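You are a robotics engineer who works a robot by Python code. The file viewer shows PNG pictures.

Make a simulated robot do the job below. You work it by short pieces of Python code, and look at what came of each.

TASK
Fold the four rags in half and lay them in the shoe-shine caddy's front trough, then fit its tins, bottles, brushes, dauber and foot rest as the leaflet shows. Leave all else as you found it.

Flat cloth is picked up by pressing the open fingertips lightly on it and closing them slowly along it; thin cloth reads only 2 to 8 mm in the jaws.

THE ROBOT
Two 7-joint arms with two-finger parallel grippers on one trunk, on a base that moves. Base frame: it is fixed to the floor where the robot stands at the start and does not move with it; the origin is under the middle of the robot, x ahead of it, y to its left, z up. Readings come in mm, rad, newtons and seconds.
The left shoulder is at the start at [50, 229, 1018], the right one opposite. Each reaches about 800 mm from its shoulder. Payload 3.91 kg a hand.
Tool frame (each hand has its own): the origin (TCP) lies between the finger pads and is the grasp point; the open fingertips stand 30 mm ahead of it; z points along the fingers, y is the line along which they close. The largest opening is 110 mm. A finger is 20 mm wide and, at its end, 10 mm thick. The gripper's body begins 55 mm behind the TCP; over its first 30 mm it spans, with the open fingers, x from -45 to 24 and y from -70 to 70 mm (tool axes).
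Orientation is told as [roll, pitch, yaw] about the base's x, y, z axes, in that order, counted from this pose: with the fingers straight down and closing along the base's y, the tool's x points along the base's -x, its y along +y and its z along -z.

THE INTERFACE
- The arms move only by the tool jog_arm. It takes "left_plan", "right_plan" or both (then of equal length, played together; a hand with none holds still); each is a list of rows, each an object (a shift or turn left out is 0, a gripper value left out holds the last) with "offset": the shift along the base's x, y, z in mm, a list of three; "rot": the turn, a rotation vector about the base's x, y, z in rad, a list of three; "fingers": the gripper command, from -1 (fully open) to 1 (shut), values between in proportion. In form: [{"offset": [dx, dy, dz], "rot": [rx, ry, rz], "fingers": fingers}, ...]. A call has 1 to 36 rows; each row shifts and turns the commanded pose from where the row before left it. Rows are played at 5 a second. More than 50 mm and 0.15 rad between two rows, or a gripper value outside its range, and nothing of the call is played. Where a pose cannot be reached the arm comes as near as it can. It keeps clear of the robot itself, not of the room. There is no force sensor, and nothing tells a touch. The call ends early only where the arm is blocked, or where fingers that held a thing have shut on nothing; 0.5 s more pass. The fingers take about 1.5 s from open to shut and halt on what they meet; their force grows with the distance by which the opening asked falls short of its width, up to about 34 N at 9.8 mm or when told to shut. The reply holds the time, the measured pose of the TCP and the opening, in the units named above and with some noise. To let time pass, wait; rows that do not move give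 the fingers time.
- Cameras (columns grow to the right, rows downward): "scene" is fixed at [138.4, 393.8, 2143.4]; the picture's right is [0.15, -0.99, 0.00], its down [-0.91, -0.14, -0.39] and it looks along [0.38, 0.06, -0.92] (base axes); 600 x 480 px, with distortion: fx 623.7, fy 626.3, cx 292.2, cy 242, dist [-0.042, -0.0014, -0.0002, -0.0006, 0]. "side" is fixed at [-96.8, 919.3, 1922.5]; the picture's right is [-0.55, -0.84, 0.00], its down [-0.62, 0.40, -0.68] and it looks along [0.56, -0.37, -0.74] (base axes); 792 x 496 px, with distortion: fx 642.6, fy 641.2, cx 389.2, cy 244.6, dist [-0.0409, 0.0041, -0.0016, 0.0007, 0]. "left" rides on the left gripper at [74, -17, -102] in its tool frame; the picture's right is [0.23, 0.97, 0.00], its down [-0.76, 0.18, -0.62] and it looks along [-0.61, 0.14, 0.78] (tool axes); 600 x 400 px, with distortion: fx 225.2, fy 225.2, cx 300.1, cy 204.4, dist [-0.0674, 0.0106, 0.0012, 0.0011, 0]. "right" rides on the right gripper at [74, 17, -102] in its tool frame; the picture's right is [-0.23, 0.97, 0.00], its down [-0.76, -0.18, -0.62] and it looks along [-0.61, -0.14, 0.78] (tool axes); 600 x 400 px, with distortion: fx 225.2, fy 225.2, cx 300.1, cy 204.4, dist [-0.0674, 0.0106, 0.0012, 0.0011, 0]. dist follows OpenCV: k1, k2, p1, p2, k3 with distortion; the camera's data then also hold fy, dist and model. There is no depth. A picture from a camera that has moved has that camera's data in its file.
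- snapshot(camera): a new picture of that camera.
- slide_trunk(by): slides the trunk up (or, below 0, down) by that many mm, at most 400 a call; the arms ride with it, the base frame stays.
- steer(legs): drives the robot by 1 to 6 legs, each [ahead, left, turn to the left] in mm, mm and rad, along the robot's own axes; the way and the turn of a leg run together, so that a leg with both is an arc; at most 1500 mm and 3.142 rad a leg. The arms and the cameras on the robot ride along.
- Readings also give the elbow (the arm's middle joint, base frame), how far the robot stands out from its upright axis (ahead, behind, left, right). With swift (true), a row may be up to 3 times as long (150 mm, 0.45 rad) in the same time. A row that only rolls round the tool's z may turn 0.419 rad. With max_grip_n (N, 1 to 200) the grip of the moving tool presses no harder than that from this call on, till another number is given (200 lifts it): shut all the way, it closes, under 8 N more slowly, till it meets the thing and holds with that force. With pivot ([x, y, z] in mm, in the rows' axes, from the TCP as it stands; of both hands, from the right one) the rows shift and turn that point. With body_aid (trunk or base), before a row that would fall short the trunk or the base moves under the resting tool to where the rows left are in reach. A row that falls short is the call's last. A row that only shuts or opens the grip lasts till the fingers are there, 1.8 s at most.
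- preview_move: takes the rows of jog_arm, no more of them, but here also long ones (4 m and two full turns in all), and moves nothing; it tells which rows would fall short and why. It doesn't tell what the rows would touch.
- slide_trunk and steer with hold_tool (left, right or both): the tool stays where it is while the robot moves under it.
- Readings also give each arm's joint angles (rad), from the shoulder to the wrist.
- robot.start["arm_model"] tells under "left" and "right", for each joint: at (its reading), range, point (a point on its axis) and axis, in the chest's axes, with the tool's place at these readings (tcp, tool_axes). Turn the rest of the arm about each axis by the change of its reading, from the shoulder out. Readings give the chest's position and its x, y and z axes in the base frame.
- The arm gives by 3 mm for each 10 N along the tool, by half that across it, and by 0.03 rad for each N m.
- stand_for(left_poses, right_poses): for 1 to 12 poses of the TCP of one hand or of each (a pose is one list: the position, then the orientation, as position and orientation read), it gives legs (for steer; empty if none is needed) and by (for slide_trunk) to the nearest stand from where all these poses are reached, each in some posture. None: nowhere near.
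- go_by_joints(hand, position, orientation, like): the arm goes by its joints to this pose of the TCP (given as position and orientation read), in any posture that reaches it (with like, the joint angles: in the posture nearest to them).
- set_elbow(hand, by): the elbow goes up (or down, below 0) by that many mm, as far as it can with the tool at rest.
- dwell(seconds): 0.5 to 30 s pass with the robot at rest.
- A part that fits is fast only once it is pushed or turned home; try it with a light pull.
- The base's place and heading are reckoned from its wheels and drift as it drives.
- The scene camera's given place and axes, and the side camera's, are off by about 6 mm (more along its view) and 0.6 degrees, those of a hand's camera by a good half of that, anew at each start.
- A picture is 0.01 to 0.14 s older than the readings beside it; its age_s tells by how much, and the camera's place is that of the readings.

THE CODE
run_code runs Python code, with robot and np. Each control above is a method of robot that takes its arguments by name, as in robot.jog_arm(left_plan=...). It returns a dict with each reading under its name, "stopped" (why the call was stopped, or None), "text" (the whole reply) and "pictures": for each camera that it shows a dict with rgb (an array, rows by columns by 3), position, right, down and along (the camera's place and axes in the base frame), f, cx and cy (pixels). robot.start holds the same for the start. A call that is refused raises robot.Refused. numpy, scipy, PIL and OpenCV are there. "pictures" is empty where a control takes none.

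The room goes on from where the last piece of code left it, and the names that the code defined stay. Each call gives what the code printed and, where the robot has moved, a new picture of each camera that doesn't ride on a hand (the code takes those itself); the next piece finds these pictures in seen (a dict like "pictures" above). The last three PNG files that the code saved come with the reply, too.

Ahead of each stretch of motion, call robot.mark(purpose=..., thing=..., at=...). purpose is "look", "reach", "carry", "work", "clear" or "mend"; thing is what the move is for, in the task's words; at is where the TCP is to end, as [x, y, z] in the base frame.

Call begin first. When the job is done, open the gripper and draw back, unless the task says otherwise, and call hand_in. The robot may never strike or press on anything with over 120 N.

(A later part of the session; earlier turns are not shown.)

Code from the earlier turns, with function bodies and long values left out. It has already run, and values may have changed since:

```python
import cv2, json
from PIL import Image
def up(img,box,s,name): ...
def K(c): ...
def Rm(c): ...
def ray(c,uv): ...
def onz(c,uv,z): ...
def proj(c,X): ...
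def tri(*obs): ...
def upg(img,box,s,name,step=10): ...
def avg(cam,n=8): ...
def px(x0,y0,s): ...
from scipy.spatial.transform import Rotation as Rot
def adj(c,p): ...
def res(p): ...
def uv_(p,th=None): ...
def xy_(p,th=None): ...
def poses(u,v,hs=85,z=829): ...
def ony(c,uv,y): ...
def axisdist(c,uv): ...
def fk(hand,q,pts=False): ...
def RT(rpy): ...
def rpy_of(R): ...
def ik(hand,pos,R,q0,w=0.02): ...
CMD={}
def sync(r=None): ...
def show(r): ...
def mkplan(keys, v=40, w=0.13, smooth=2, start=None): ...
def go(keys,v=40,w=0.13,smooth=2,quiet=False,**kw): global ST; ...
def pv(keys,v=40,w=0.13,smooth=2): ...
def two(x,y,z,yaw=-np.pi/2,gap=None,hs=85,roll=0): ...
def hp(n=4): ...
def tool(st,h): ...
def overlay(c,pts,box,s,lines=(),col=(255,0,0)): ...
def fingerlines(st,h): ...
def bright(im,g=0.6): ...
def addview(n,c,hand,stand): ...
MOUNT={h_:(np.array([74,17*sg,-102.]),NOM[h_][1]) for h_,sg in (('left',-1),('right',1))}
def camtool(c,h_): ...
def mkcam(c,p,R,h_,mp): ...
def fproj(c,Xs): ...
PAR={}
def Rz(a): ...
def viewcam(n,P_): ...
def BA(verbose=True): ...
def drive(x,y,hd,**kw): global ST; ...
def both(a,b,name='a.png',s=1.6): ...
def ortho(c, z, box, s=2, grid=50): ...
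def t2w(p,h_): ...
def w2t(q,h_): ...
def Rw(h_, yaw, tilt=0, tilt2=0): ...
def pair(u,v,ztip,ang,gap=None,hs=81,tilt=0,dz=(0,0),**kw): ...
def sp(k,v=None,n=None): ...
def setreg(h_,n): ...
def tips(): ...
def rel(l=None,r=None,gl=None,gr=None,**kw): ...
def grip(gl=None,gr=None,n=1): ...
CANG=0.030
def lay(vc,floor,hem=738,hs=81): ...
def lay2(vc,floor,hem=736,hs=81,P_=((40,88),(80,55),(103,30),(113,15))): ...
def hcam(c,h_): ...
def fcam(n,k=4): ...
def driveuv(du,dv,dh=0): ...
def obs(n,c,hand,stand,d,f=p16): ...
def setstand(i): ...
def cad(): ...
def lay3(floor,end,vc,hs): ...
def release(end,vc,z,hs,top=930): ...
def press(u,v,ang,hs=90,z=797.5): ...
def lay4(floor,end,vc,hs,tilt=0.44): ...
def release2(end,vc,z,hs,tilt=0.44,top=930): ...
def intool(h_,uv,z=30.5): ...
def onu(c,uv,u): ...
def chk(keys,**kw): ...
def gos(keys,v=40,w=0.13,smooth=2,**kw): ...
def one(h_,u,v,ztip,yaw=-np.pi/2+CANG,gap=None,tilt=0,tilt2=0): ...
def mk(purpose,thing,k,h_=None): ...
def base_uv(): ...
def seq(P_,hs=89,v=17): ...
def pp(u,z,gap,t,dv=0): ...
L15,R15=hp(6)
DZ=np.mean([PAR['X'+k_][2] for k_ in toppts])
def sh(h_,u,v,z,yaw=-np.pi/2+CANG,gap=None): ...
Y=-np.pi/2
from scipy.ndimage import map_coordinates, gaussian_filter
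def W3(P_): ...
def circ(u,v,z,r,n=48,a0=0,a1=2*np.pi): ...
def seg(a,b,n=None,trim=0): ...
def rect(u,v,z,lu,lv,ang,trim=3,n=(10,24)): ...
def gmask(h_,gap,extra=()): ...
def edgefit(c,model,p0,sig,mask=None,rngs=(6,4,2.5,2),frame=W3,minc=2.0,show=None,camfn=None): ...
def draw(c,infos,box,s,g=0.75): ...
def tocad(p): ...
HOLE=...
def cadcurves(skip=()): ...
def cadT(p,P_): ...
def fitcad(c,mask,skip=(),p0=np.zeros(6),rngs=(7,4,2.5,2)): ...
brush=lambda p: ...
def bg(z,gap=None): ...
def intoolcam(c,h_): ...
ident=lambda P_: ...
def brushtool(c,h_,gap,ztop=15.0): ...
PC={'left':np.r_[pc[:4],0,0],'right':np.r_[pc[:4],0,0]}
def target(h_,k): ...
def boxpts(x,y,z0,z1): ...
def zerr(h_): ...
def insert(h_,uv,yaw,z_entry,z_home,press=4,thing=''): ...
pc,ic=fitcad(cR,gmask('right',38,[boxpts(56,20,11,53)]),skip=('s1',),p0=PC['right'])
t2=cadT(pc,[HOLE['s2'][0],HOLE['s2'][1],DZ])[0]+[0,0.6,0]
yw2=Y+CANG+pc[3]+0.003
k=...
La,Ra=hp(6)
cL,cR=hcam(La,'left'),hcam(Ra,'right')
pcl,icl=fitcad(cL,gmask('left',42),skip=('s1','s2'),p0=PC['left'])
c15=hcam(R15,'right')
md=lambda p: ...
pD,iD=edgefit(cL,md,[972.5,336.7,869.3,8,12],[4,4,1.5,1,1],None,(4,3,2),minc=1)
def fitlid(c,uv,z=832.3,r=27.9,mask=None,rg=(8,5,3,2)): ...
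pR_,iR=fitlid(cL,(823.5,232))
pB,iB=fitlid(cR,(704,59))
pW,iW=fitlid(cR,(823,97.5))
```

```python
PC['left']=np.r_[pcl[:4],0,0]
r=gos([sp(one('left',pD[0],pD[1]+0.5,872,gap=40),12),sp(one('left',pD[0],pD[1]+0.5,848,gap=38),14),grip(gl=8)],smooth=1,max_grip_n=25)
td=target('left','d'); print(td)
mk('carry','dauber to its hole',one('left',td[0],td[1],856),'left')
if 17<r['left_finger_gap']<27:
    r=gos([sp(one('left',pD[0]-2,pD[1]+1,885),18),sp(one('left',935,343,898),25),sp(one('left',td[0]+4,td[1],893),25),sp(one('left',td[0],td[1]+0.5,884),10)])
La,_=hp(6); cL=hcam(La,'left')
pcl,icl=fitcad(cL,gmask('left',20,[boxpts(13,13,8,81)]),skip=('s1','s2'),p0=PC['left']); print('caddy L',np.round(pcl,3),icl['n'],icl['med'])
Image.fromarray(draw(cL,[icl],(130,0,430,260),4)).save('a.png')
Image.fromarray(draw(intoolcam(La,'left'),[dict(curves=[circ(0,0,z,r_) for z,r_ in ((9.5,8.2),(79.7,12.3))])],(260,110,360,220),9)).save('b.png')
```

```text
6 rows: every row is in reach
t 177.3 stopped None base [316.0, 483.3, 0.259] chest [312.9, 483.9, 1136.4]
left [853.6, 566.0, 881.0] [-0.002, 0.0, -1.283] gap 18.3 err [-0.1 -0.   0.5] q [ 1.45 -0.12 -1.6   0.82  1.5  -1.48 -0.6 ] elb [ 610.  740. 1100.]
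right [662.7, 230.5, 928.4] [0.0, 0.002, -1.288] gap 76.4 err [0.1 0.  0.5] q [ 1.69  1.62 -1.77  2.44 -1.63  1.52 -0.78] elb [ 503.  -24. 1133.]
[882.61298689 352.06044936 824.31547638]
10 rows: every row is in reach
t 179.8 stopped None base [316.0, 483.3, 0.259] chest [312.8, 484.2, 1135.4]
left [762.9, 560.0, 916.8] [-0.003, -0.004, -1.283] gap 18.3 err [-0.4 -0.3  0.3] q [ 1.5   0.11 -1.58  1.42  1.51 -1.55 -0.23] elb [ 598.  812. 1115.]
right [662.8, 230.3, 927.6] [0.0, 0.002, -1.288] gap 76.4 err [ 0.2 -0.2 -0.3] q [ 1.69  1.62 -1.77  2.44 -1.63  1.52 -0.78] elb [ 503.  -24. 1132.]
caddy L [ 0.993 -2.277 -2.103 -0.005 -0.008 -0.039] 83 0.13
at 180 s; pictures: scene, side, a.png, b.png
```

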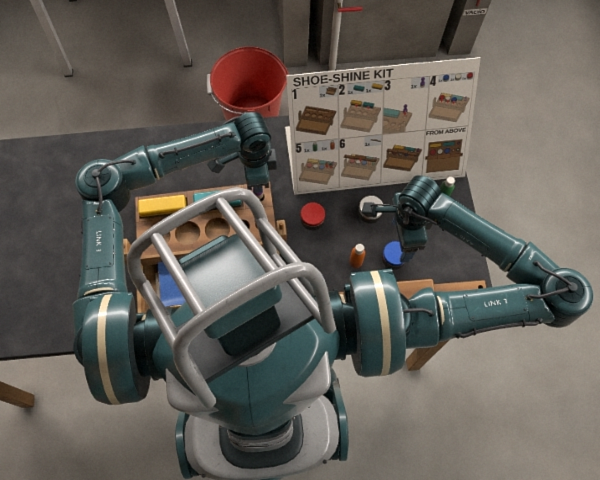

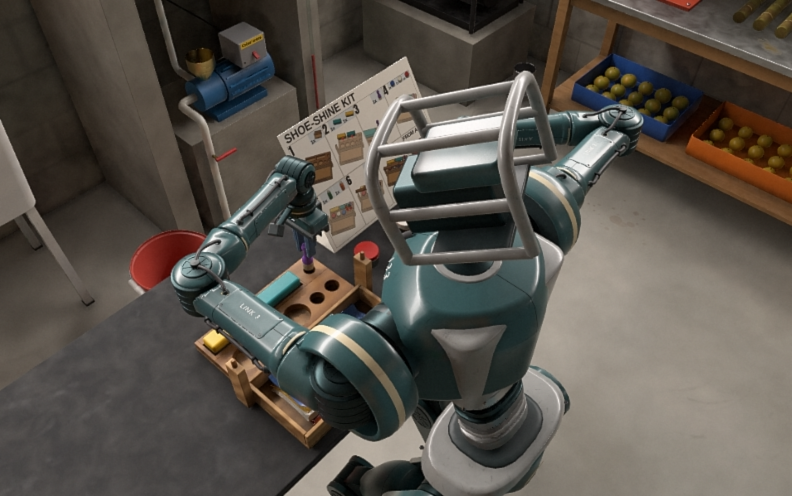

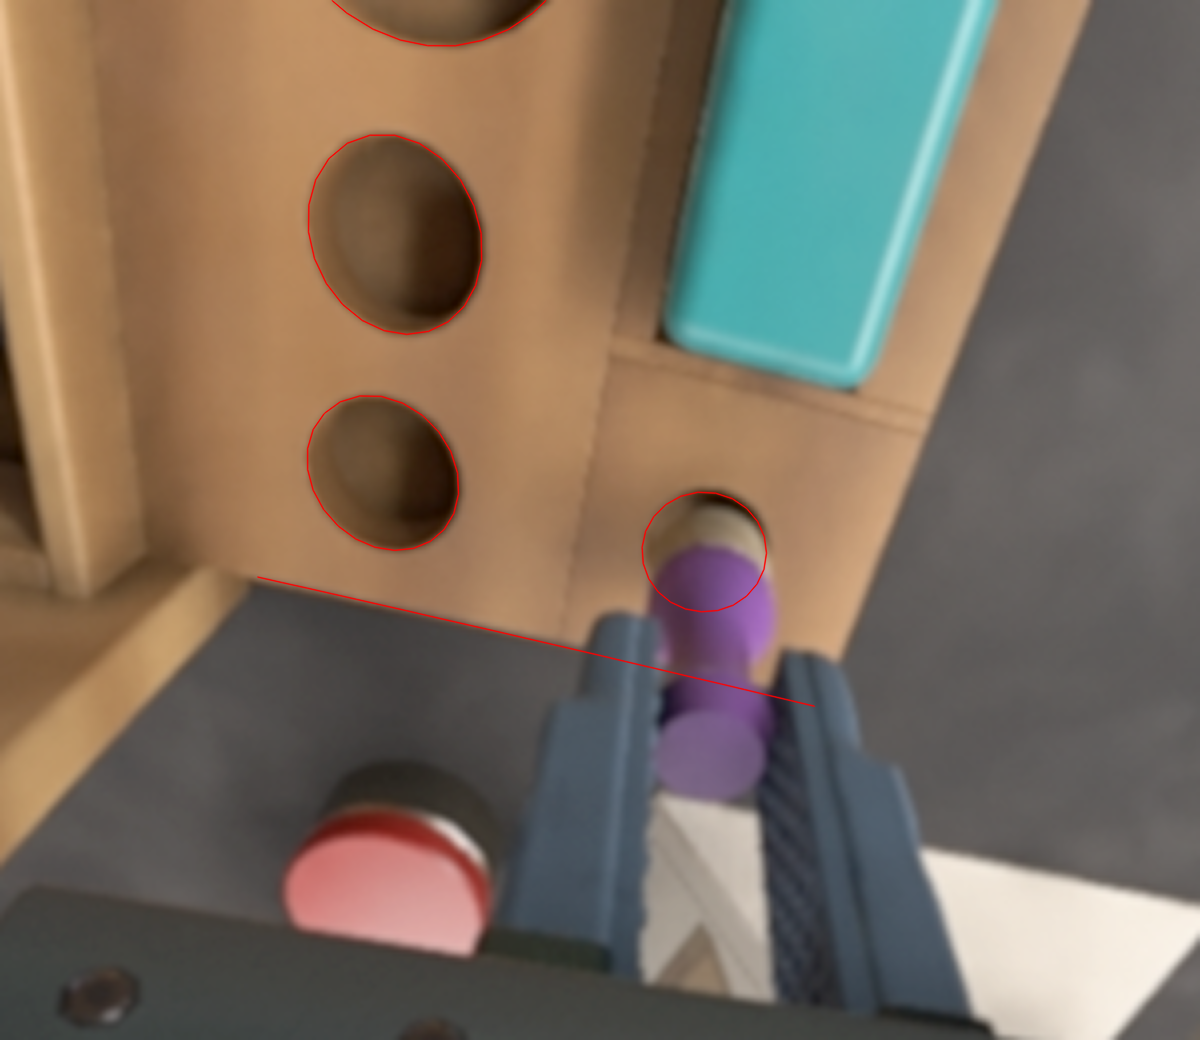

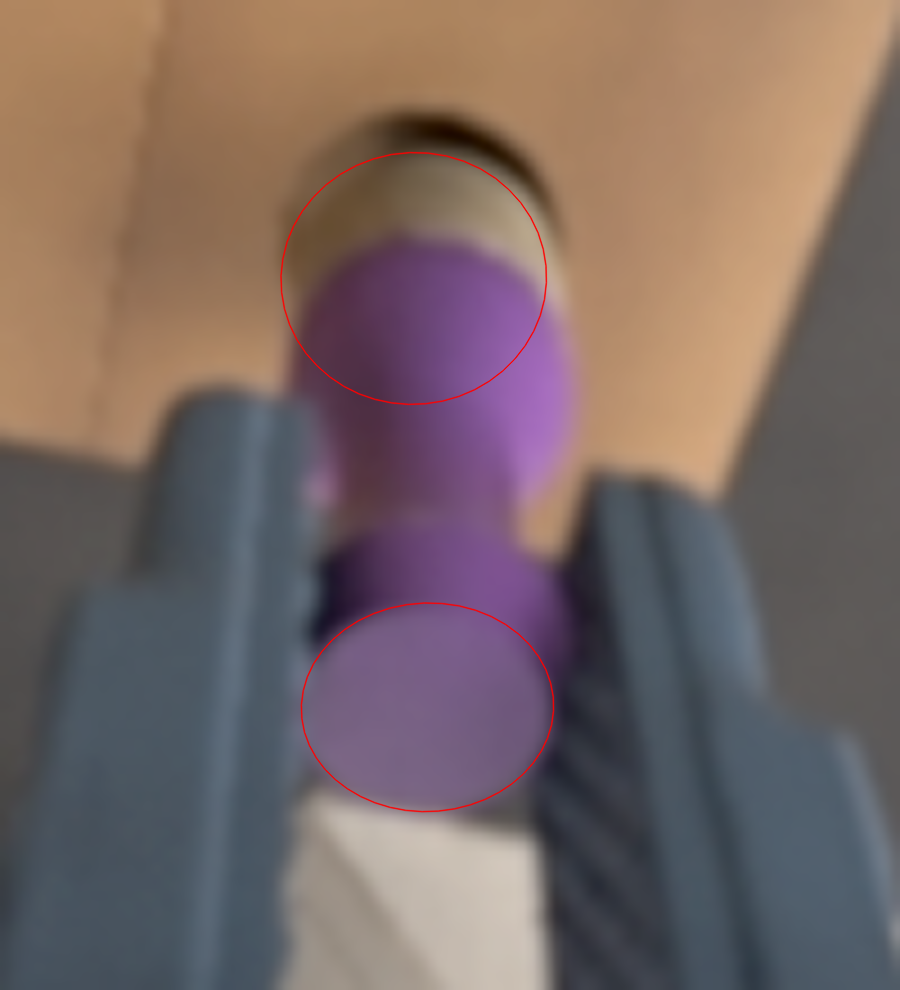

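```python
def edgefit(c,model,p0,sig,mask=None,rngs=(6,4,2.5,2),frame=W3,minc=2.0,pri=None):
    img=gaussian_filter(np.sqrt(c['rgb'].astype(float)/255)*255,(0.6,0.6,0)); p=np.array(p0,float); p0=p.copy() if pri is None else np.array(pri,float); sig=np.array(sig,float); H,Wd=img.shape[:2]
    pr=lambda p:[fproj(c,frame(cv)) for cv in model(p)]
    Xc=(frame(np.vstack(model(p)))-c['position'])@Rm(c).T; vis=(Xc[:,2]>5)&(np.hypot(Xc[:,0],Xc[:,1])<1.9*Xc[:,2])
    for rg in rngs:
        Q=pr(p); q=np.clip(np.vstack(Q),-1e4,1e4); t=np.vstack([np.gradient(a,axis=0) for a in Q]); t/=np.linalg.norm(t,axis=1)[:,None]+1e-9; nn=np.c_[-t[:,1],t[:,0]]
        ok=vis&(q[:,0]>3)&(q[:,0]<Wd-4)&(q[:,1]>3)&(q[:,1]<H-4)
        if mask is not None:
            qi=np.clip(np.round(q),[0,0],[Wd-1,H-1]).astype(int); ok&=mask[qi[:,1],qi[:,0]]==0
        s=np.arange(-rg-1,rg+1.01,0.25); pts=q[:,None,None,:]+nn[:,None,None,:]*s[None,:,None,None]+t[:,None,None,:]*np.array([-1,0,1.])[None,None,:,None]
        prof=np.stack([map_coordinates(img[...,ch],[pts[...,1],pts[...,0]],order=1,mode='nearest').mean(2) for ch in range(3)],-1)
        g=np.linalg.norm(prof[:,4:]-prof[:,:-4],axis=-1); ss=s[2:-2]
        j=np.argmax(g*np.exp(-0.5*(ss/rg)**2),1); ii=np.arange(len(j))
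        for _ in range(4):
            j=np.clip(j,1,len(ss)-2); j=j+(g[ii,j+1]>g[ii,j])*1-((g[ii,j-1]>g[ii,j])&(g[ii,j+1]<=g[ii,j]))*1
        ok&=(j>0)&(j<len(ss)-1); j=np.clip(j,1,len(ss)-2)
        a,b_,c_=g[ii,j-1],g[ii,j],g[ii,j+1]; off=ss[j]+0.25*np.clip(0.5*(a-c_)/(a-2*b_+c_-1e-9),-1,1)
        ok&=b_>minc; w0=np.clip(b_/12,0.15,1)[ok]; tg=(q+nn*off[:,None])[ok]; n_=nn[ok]
        ef=lambda p:np.sum((np.vstack(pr(p))[ok]-tg)*n_,1); w=w0.copy()
        for it in range(5):
            e=ef(p); J=np.stack([(ef(p+np.eye(len(p))[i]*sig[i]*0.01)-e)/0.01 for i in range(len(p))],1)
            A=np.vstack([J*(w/0.7)[:,None],np.eye(len(p))]); bb=np.r_[-e*w/0.7,-(p-p0)/sig]
            p=p+np.linalg.lstsq(A,bb,rcond=None)[0]*sig
            e=ef(p); w=w0/np.sqrt(1+(e/max(0.5,rg/4))**2)
    return p,dict(n=int(ok.sum()),med=round(float(np.median(np.abs(e))),2) if ok.any() else None,curves=[frame(cv)[vis[i0:i0+len(cv)]] for cv,i0 in zip(model(p),np.cumsum([0]+[len(x) for x in model(p)])) if vis[i0:i0+len(cv)].sum()>1])
def fitcad(c,mask,skip=(),p0=np.zeros(6),rngs=(7,4,2.5,2)):
    cs=cadcurves(skip); return edgefit(c,lambda p:[cadT(p,a) for a in cs],p0,[6,6,2,.01,.004,.004],mask,rngs)
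def cylpts(x,y,r,z0,z1): return np.vstack([circ(x,y,z0,r,16),circ(x,y,z1,r,16)])
tc=intoolcam(La,'left')
def cadmask(c,M,items):
    for P_ in items:
        P_=W3(P_); Xc=(P_-c['position'])@Rm(c).T; ok=(Xc[:,2]>5)&(np.hypot(Xc[:,0],Xc[:,1])<2.2*Xc[:,2])
        if ok.sum()>2: cv2.fillConvexPoly(M,cv2.convexHull(fproj(c,P_[ok]).astype(np.int32)),1)
    return M
def placed(h_,names):
    out=[]
    for k in names:
        x,y=HOLE[k]
        if k[0]=='s': P_=np.vstack([np.vstack(rect(x,y,z,42,114,0,0)) for z in (DZ,846)])
        elif k[0]=='t': P_=cylpts(x,y,30,DZ,841)
        elif k[0]=='b': P_=cylpts(x,y,17,DZ,898)
        else: P_=cylpts(x,y,14,DZ,878)
        out.append(cadT(PC[h_],P_))
    return out
pcl,icl=fitcad(cL,cadmask(cL,gmask('left',20,[cylpts(0,0.7,12.5,8,80)]),placed('left',['s1','s2'])),skip=('s1','s2'),p0=PC['left']); print('caddy L',np.round(pcl,3),icl['n'],icl['med'])
po,io=edgefit(tc,lambda p:[circ(p[0],p[1],79.7,12.2,20,-0.6,1.3),circ(p[2],p[3],9.5,8.2,24)],[0,1,0,0],[2,2,2,2],None,(2,1.5),frame=ident,minc=1);print(np.round(po,2))
print(cadT(pcl,[*HOLE['d'],DZ])); tips()
Image.fromarray(draw(cL,[icl],(130,0,430,260),4)).save('a.png')
Image.fromarray(draw(tc,[io],(260,110,360,220),9)).save('b.png')
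```

```text
caddy L [ 1.664 -2.126  0.405 -0.006  0.    -0.003] 89 0.24
[ 0.75  0.72 -0.52 -0.03]
[[881.98687158 350.80261629 824.02009636]]
left tip [882.  352.3 884.3]
right tip [704.1  59.8 899.7]
at 180 s; pictures: a.png, b.png
```

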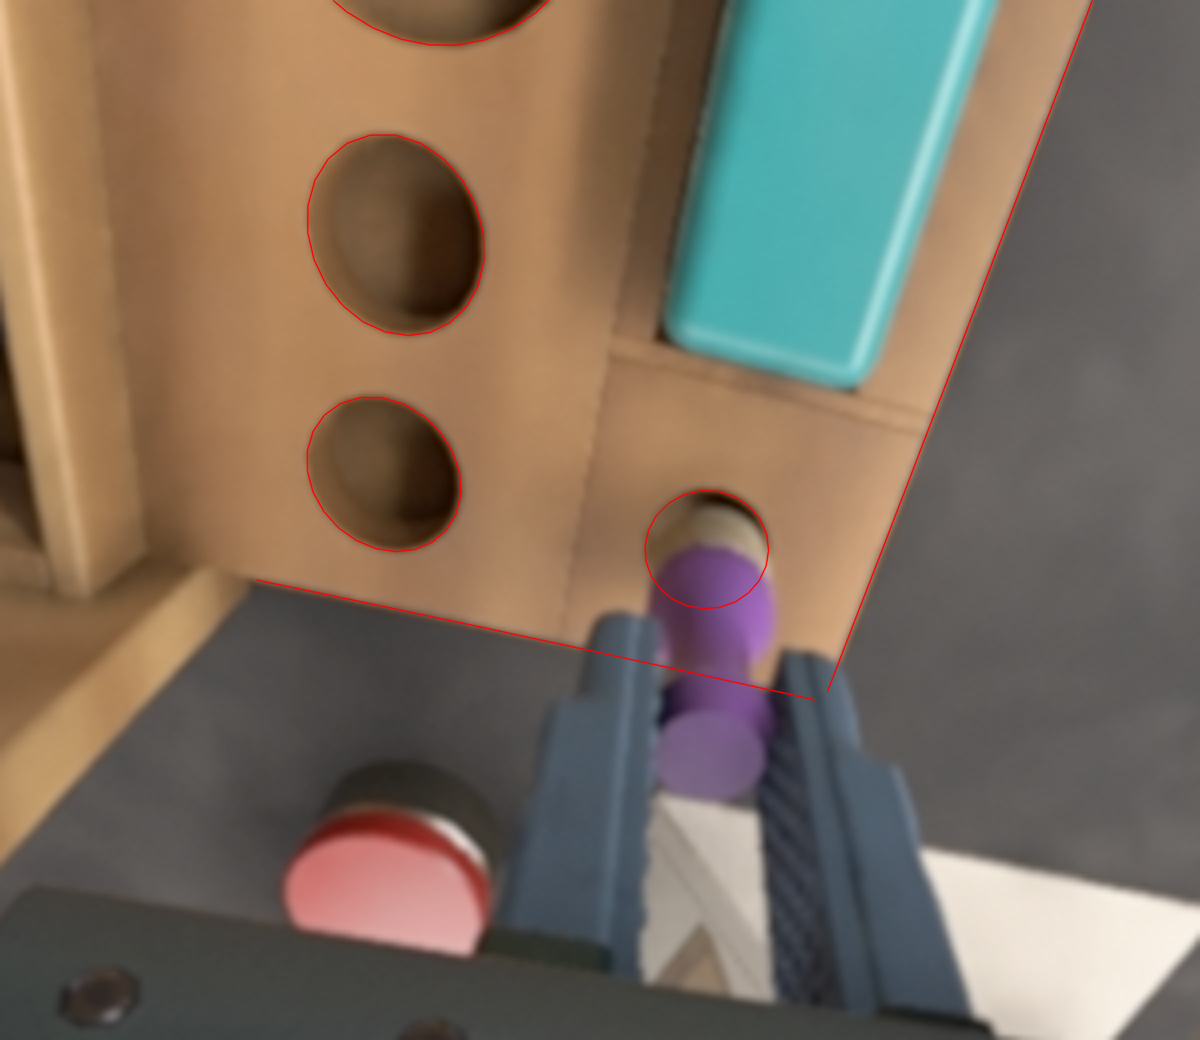

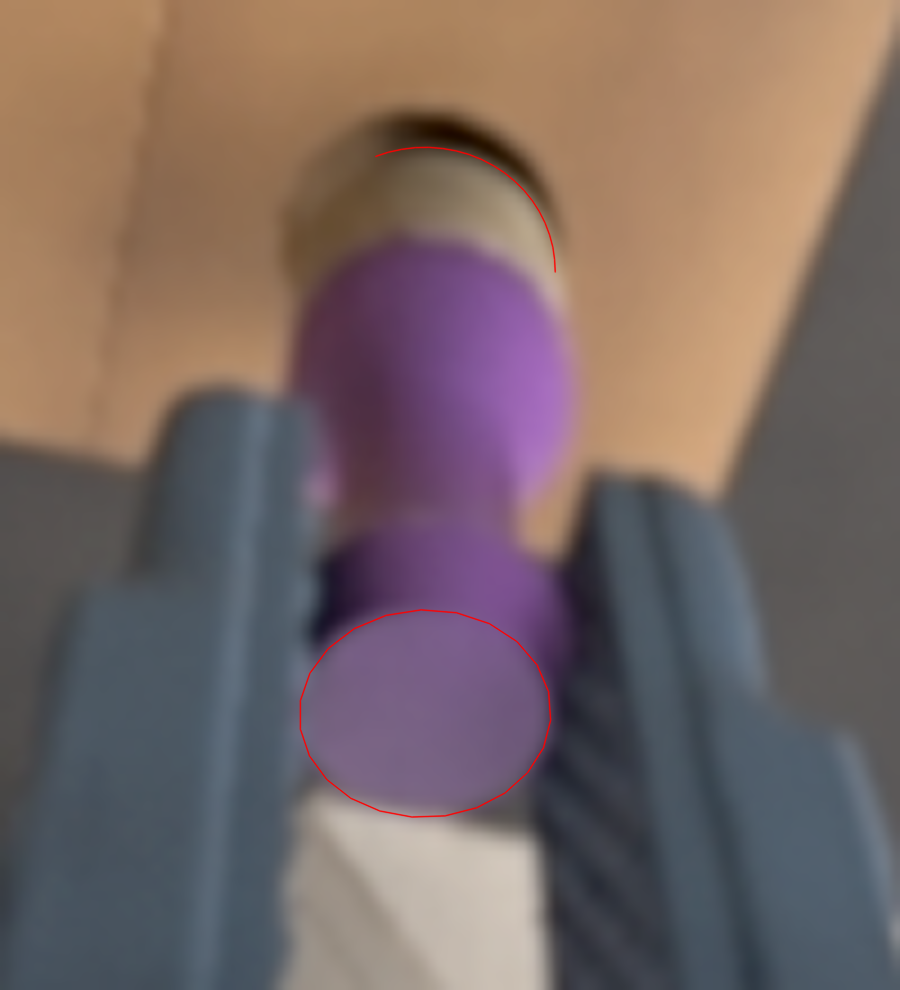

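```python
def toolpt(c,h_,q):
    # tool point q in the table frame, consistent with the placed camera c
    t,M=MOUNT[h_]; mp=PAR['m'+h_]; R=Rm(c).T@M@Rot.from_rotvec(mp[3:]).as_matrix().T; p=c['position']-R@(t+mp[:3]); return uv_(p+R@np.array(q,float))
def cmdtip(h_): return t2w(CMD[h_][0]+30*CMD[h_][1][:,2],h_)
def aim(c,h_,q,hole):
    d=hole-toolpt(c,h_,q); print('correction',np.round(d,1)); return cmdtip(h_)+d
PC['left']=np.r_[pcl[:4],0,0]
a=aim(cL,'left',[0.6,0.7,79.7],cadT(pcl,[*HOLE['d'],DZ])[0])
ok=insert('left',a,Y+CANG,a[2],a[2]-17.9,press=3)
La,_=hp(2); up(La['rgb'],(180,50,420,240),4,'a.png')
```

```text
correction [  0.2  -1.4 -10.3]
4 rows: every row is in reach
t 181.0 stopped None base [316.0, 483.3, 0.259] chest [312.8, 484.1, 1135.4]
left [764.0, 558.5, 901.8] [-0.003, -0.004, -1.283] gap 18.3 err [ 0.2 -0.4  0.1] q [ 1.48  0.1  -1.59  1.41  1.49 -1.52 -0.23] elb [ 598.  809. 1107.]
right [662.8, 230.3, 927.5] [0.0, 0.002, -1.288] gap 76.4 err [ 0.2 -0.2 -0.4] q [ 1.69  1.62 -1.77  2.44 -1.63  1.52 -0.78] elb [ 503.  -24. 1132.]
5 rows: every row is in reach
t 182.2 stopped None base [316.0, 483.3, 0.259] chest [312.4, 484.1, 1135.6]
left [764.6, 558.7, 888.9] [-0.003, -0.004, -1.283] gap 18.3 err [ 0.8 -0.2  3.6] q [ 1.46  0.1  -1.6   1.4   1.47 -1.51 -0.24] elb [ 598.  808. 1100.]
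right [662.6, 230.3, 927.7] [0.0, 0.002, -1.288] gap 76.4 err [-0.  -0.2 -0.2] q [ 1.69  1.62 -1.77  2.44 -1.63  1.52 -0.78] elb [ 503.  -24. 1132.]
left tip [883.4 350.6 856.4]
right tip [703.9  59.9 899.8]
at 182 s; pictures: scene, side, a.png
```

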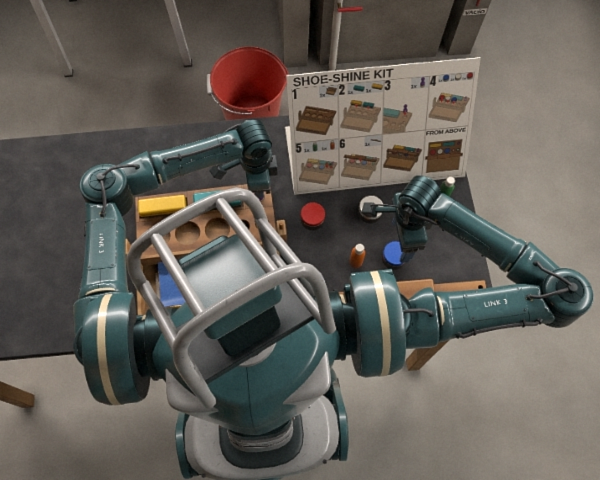

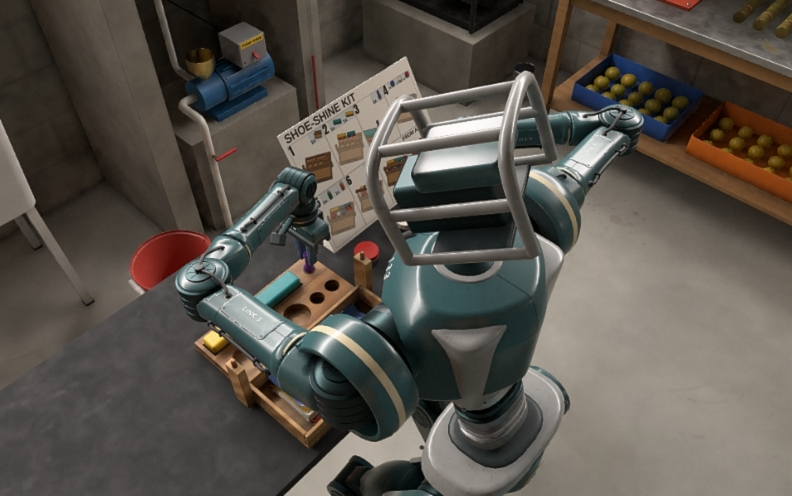

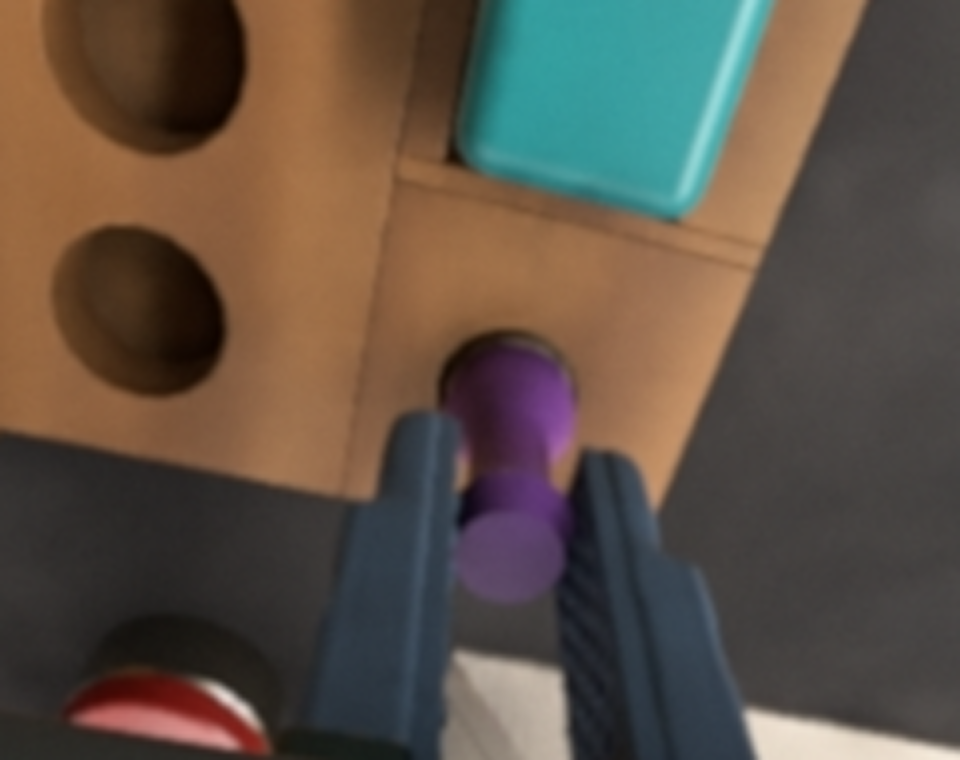

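```python
mk('clear','dauber',one('left',a[0],a[1],895),'left')
r=go([sp(one('left',a[0]+0.3,a[1],856.2),n=1),grip(gl=36)],smooth=0,quiet=True)
mk('reach','red tin and blue tin',one('left',821.4,230,820),'left')
k=[sp(one('left',a[0],a[1],895),22),one('left',850,295,902,gap=60),{**one('left',822,234,880,gap=72),**one('right',702,60,885,gap=74)},sp({**one('left',821.4,230.5,860,gap=72),**one('right',701.8,59.9,860,gap=72)},20)]
r=gos(k)
La,Ra=hp(6); cL,cR=hcam(La,'left'),hcam(Ra,'right')
pR_,iR=fitlid(cL,(821.4,230),mask=gmask('left',72));print('red',np.round(pR_,2),iR['med'])
pB,iB=fitlid(cR,(701.8,59.9),mask=gmask('right',72));print('blue',np.round(pB,2),iB['med'])
Image.fromarray(np.vstack([draw(cL,[iR],(100,0,500,230),3),draw(cR,[iB],(100,0,500,230),3)])).save('a.png')
```

```text
10 rows: every row is in reach
t 185.4 stopped None base [316.0, 483.3, 0.259] chest [312.9, 483.8, 1136.6]
left [734.8, 426.8, 892.5] [-0.004, 0.002, -1.289] gap 72.2 err [0.1 0.1 0. ] q [ 1.45 -0.25 -1.61  1.21  1.47 -1.52 -0.08] elb [ 610.  700. 1100.]
right [660.8, 229.3, 887.7] [-0.002, 0.002, -1.288] gap 73.3 err [ 0.3 -0.6 -0.2] q [ 1.59  1.61 -1.84  2.42 -1.76  1.4  -0.77] elb [ 506.  -23. 1131.]
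red [822.61 229.31 832.34  27.97] 0.26
blue [701.5   59.14 832.33  27.93] 0.26
at 185 s; pictures: scene, side, a.png
```

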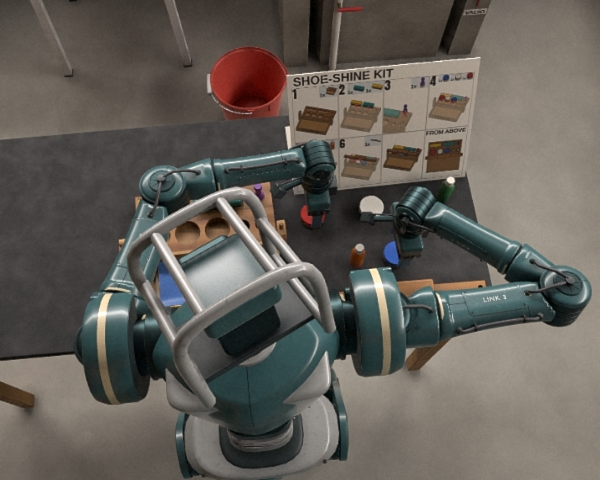

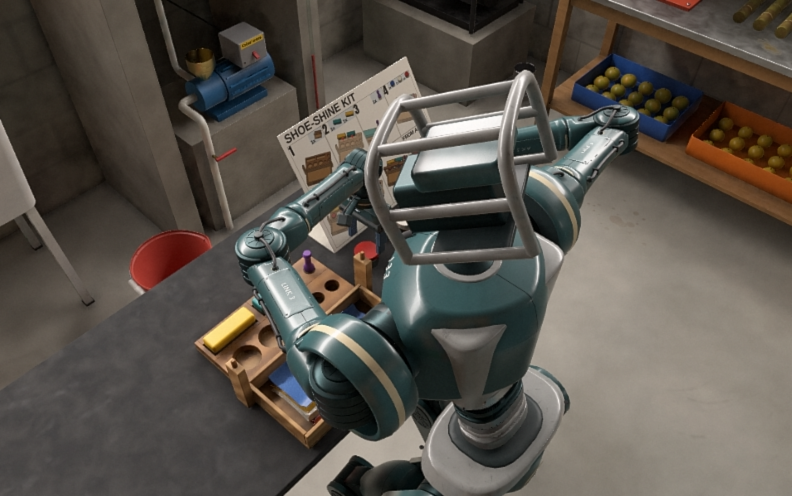

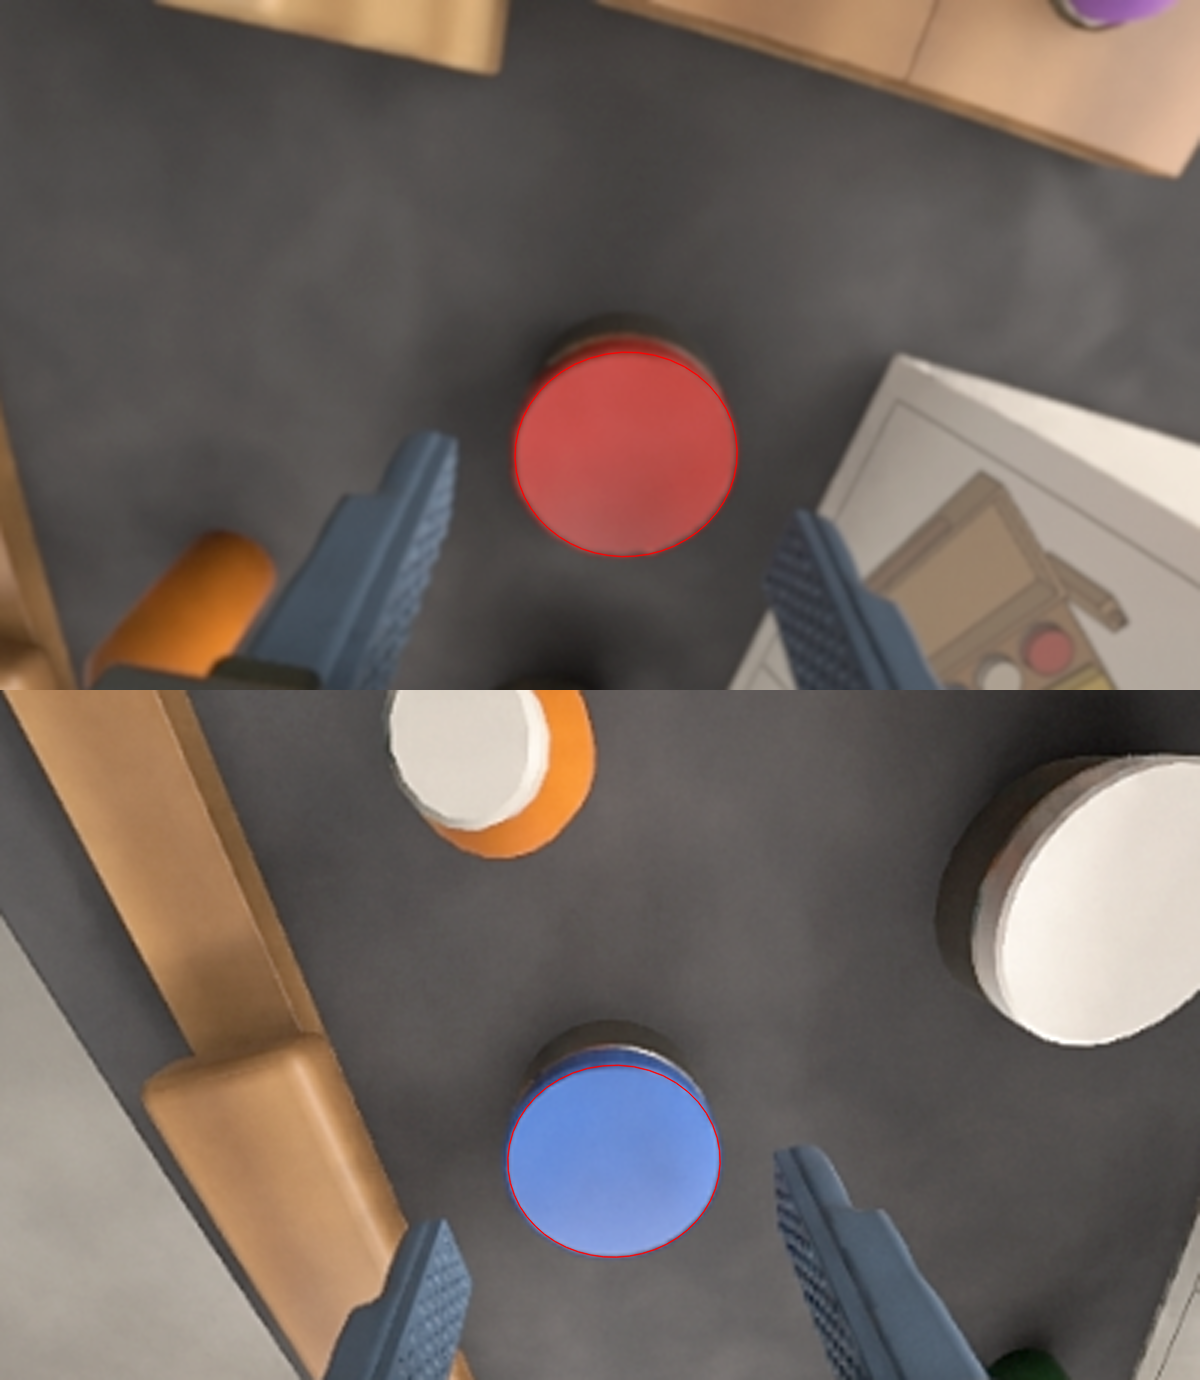

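```python
gR=aim(cL,'left',[0,0,57.5],np.r_[pR_[:3]]); gB=aim(cR,'right',[0,0,57.5],np.r_[pB[:3]])
r=gos([sp({**one('left',gR[0],gR[1],820,gap=70),**one('right',gB[0],gB[1],820,gap=70)},14),grip(40,40)],smooth=1,max_grip_n=30)
La,Ra=hp(4)
def lidtool(c,h_): return edgefit(intoolcam(c,h_),lambda p:[circ(p[0],p[1],p[2],27.95,48)],[0,0,17.7],[3,1,1.5],gmask(h_,50),(6,4,2.5,2),frame=ident,minc=1)
oR,io=lidtool(La,'left');oB,io2=lidtool(Ra,'right');print(np.round(oR,2),io['med'],np.round(oB,2),io2['med'])
assert 52<r['left_finger_gap']<60 and 52<r['right_finger_gap']<60
th=cadT(np.array([1.9,-0.6,0,-0.002,0,0]),[*HOLE['t1'],DZ])[0]
mk('carry','red tin to the left hole',one('left',th[0],th[1],828),'left')
k=[sp({**one('left',gR[0],gR[1],865),**one('right',gB[0]+2,gB[1],860)},22),
   {**one('left',828,290,905),**one('right',745,62,905)},
   {**one('left',822,420,903),**one('right',810,110,915)},
   {**one('left',th[0]+1,th[1]-18,878),**one('right',826,200,912)},
   sp({**one('left',th[0],th[1],855),**one('right',828,215,910)},18)]
r=gos(k)
La,Ra=hp(6); cL=hcam(La,'left')
oR,io=lidtool(La,'left');oB,io2=lidtool(Ra,'right');print(np.round(oR,2),io['med'],np.round(oB,2),io2['med'])
pcl,icl=fitcad(cL,cadmask(cL,gmask('left',56,[cylpts(oR[0],oR[1],28.7,17,52)]),placed('left',['s1','s2','d'])),skip=('s1','s2','d'),p0=np.array([1.9,-0.6,0,-0.002,0,0])); print('caddy L',np.round(pcl,3),icl['n'],icl['med'])
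Image.fromarray(draw(cL,[icl],(130,0,530,260),3)).save('a.png')
Image.fromarray(np.hstack([draw(intoolcam(La,'left'),[io,dict(curves=[circ(oR[0],oR[1],oR[2]+34,27.5)])],(230,90,380,240),5),draw(intoolcam(Ra,'right'),[io2,dict(curves=[circ(oB[0],oB[1],oB[2]+34,27.5)])],(230,90,380,240),5)])).save('b.png')
```

```text
correction [ 1.9 -0.7  0. ]
correction [ 0.2 -1.4 -0.5]
5 rows: every row is in reach
t 186.8 stopped None base [316.0, 483.3, 0.259] chest [312.2, 484.0, 1136.4]
left [736.6, 426.0, 855.1] [-0.002, 0.002, -1.286] gap 54.2 err [-0.1 -0.5  2.6] q [ 1.4  -0.27 -1.67  1.16  1.44 -1.46 -0.1 ] elb [ 608.  694. 1083.]
right [661.4, 227.9, 850.0] [-0.002, 0.0, -1.288] gap 54.2 err [ 0.3 -0.7  2.1] q [ 1.5   1.57 -1.91  2.38 -1.87  1.29 -0.75] elb [ 516.  -20. 1128.]
[ 1.25 -0.12 18.75] 0.12 [ 1.55 -0.14 17.91] 0.1
17 rows: every row is in reach
t 190.5 stopped None base [316.0, 483.3, 0.259] chest [312.9, 484.0, 1137.4]
left [629.1, 773.2, 888.2] [-0.002, 0.003, -1.288] gap 54.2 err [0.2 0.  0.7] q [ 1.43  0.93 -1.61  2.11  1.42 -1.48 -0.36] elb [ 433.  998. 1108.]
right [743.6, 411.6, 937.5] [0.007, 0.002, -1.29] gap 54.2 err [-0.2 -0.  -0.4] q [ 1.7   0.85 -1.76  2.05 -1.54  1.45 -0.4 ] elb [ 686.  118. 1163.]
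[ 0.39  0.9  19.41] 0.49 [ 1.42 -0.02 18.09] 0.16
caddy L [ 1.707 -0.266 -0.477 -0.004  0.002 -0.001] 60 0.14
at 191 s; pictures: scene, side, a.png, b.png
```

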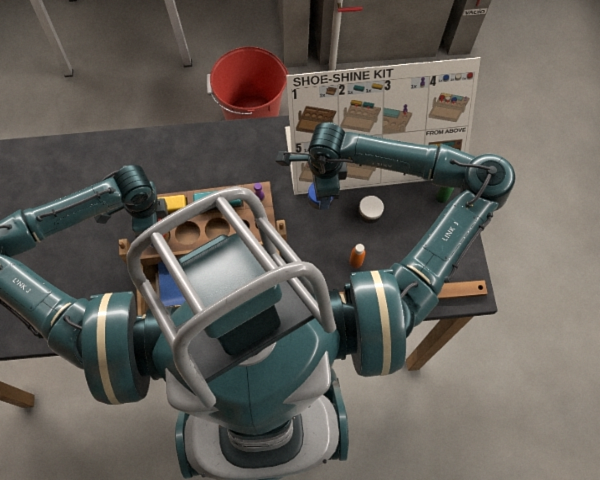

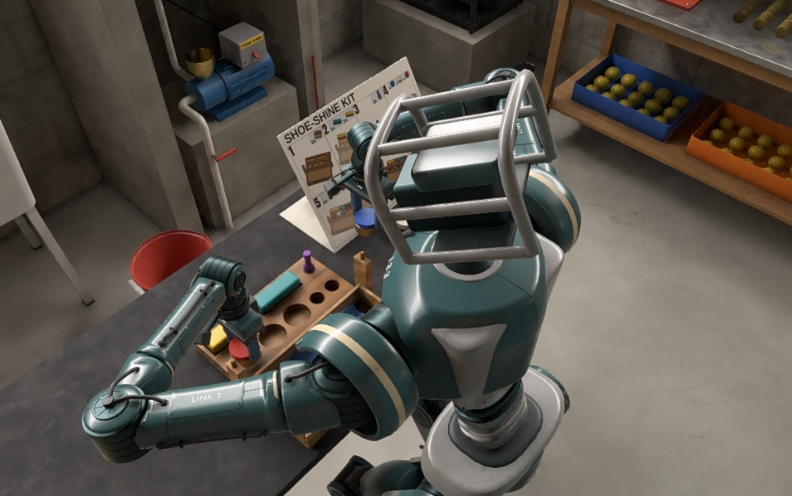

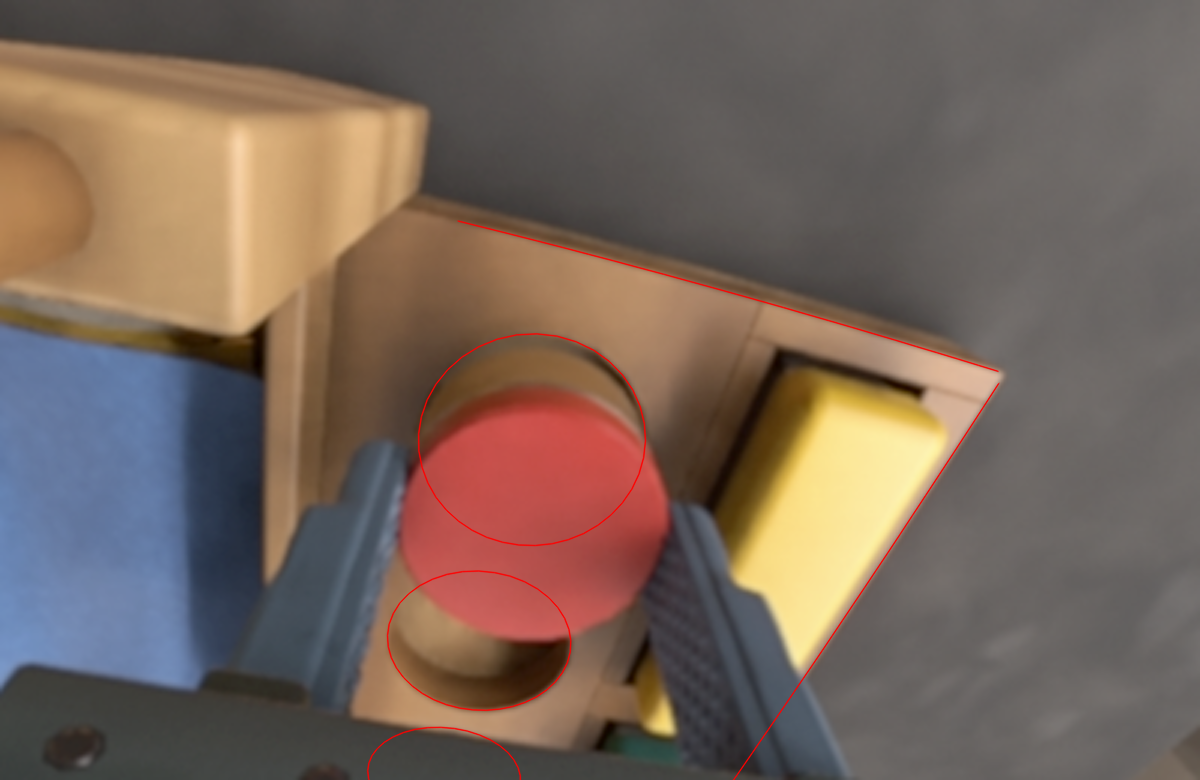

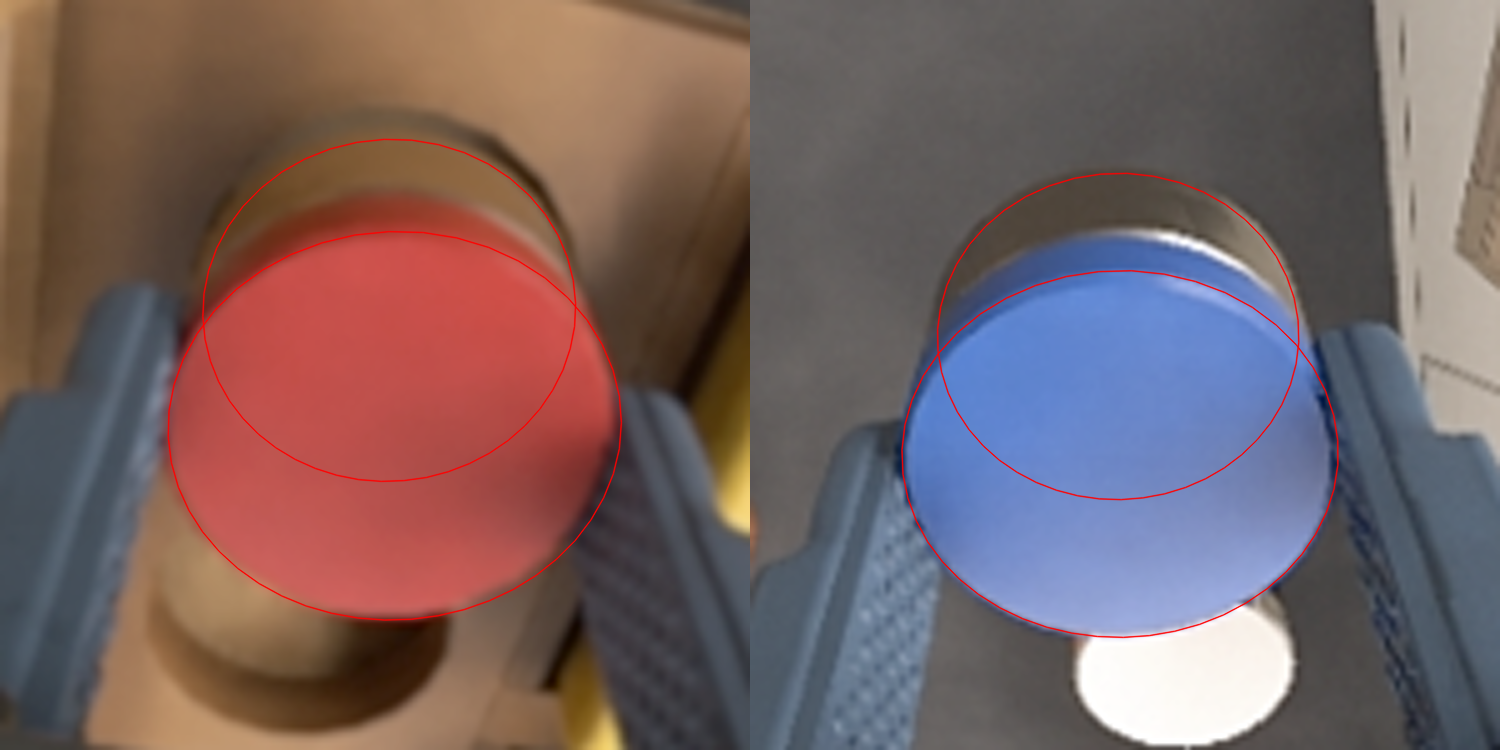

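```python
PC['left']=np.r_[pcl[:4],0,0]
a=aim(cL,'left',[0.5,0,54.3],cadT(pcl,[*HOLE['t1'],DZ])[0])
ok=insert('left',a,Y+CANG,a[2],a[2]-17.7,press=3)
La,_=hp(2); up(La['rgb'],(180,50,420,240),4,'a.png')
```

```text
correction [ 0.5  0.1 -8.1]
4 rows: every row is in reach
t 191.6 stopped None base [316.0, 483.3, 0.259] chest [312.9, 484.0, 1137.4]
left [629.2, 773.3, 875.4] [-0.002, 0.003, -1.288] gap 54.2 err [-0.1 -0.   0.5] q [ 1.4   0.93 -1.63  2.1   1.39 -1.46 -0.37] elb [ 433.  998. 1103.]
right [743.5, 411.5, 937.5] [0.005, 0.002, -1.29] gap 54.2 err [-0.3 -0.1 -0.4] q [ 1.7   0.85 -1.76  2.05 -1.54  1.45 -0.4 ] elb [ 686.  118. 1163.]
5 rows: every row is in reach
t 192.8 stopped None base [316.0, 483.3, 0.259] chest [312.4, 483.7, 1137.6]
left [629.5, 773.5, 863.1] [-0.002, 0.003, -1.286] gap 54.2 err [0.2 0.2 4.4] q [ 1.38  0.92 -1.64  2.08  1.36 -1.44 -0.37] elb [ 434.  997. 1097.]
right [743.2, 411.3, 937.8] [0.007, 0.002, -1.29] gap 54.2 err [-0.6 -0.3 -0.1] q [ 1.7   0.85 -1.76  2.05 -1.54  1.45 -0.4 ] elb [ 686.  118. 1163.]
left tip [806.5 592.7 830.6]
right tip [827.5 214.9 909.9]
at 193 s; pictures: scene, side, a.png
```

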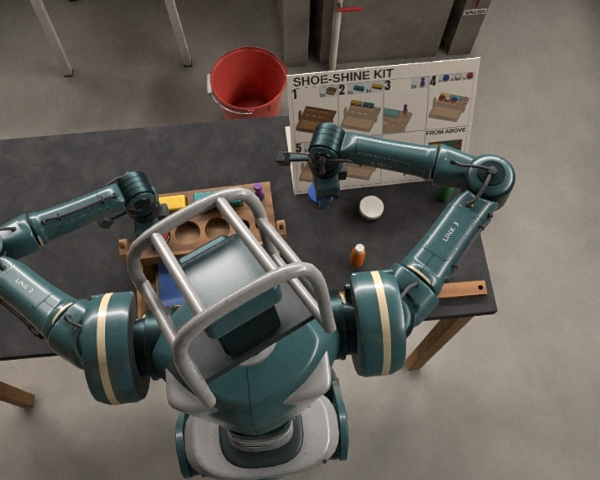

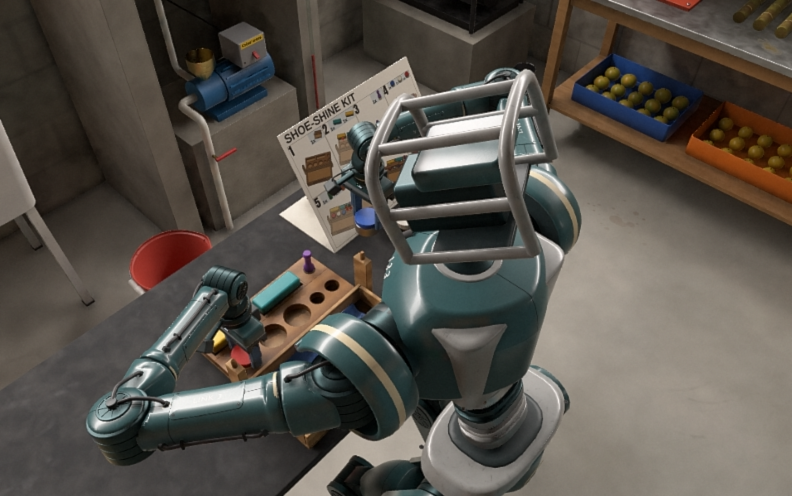

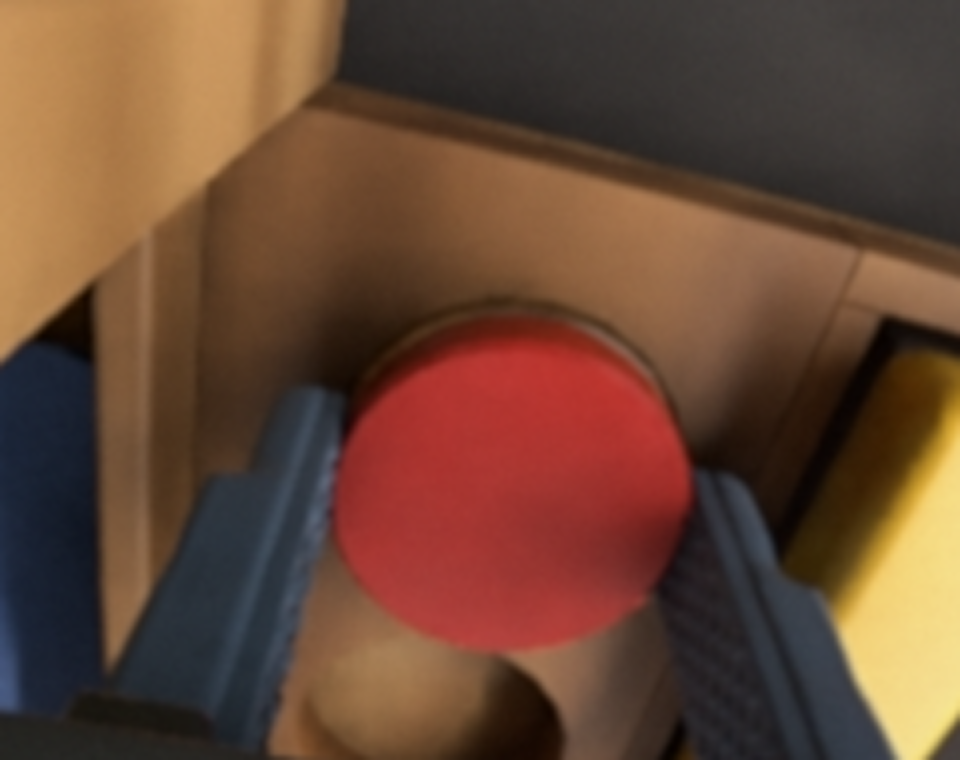

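```python
mk('clear','red tin',one('left',815,860,985),'left')
r=go([sp(one('left',a[0],a[1],830.0),n=1),grip(gl=64)],smooth=0,quiet=True)
th=cadT(PC['right'],[*HOLE['t3'],DZ])[0]
mk('carry','blue tin to the third hole',one('right',th[0],th[1],830))
k=[sp({**one('left',a[0],a[1],868),**one('right',828,235,910)},20),
   {**one('left',822,630,935),**one('right',826,315,908)},
   {**one('left',822,760,978),**one('right',815,425,890)},
   {**one('left',815,860,985),**one('right',th[0],th[1],856)}]
r=gos(k)
_,Ra=hp(6); cR=hcam(Ra,'right')
oB,io2=lidtool(Ra,'right');print(np.round(oB,2),io2['med'])
pc,ic=fitcad(cR,cadmask(cR,gmask('right',56,[cylpts(0.3,0,28.7,18,54)]),placed('right',['s1','s2','d','t1'])),skip=('s1','s2','d','t1'),p0=PC['right']); print('caddy R',np.round(pc,3),ic['n'],ic['med'])
Image.fromarray(draw(cR,[ic],(130,0,530,260),3)).save('a.png')
a=aim(cR,'right',[0.3,0,53.8],cadT(pc,[*HOLE['t3'],DZ])[0])
```

```text
14 rows: every row is in reach
t 196.8 stopped None base [316.0, 483.3, 0.259] chest [313.0, 484.0, 1135.3]
left [570.3, 1034.8, 1017.6] [-0.002, 0.002, -1.286] gap 64.4 err [-0.3  0.3  0.1] q [ 1.61  1.46 -1.39  1.75  1.61 -1.79 -1.24] elb [ 277. 1028. 1141.]
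right [663.0, 639.7, 883.5] [-0.002, 0.0, -1.288] gap 54.2 err [ 0.4  0.5 -0.4] q [ 1.57  0.08 -1.77  1.66 -1.58  1.38 -0.02] elb [ 721.  351. 1132.]
[ 1.56 -0.17 17.88] 0.1
caddy R [-2.259  0.365  0.464 -0.003 -0.     0.004] 92 0.18
correction [-0.7 -1.5 -8.1]
at 197 s; pictures: scene, side, a.png
```

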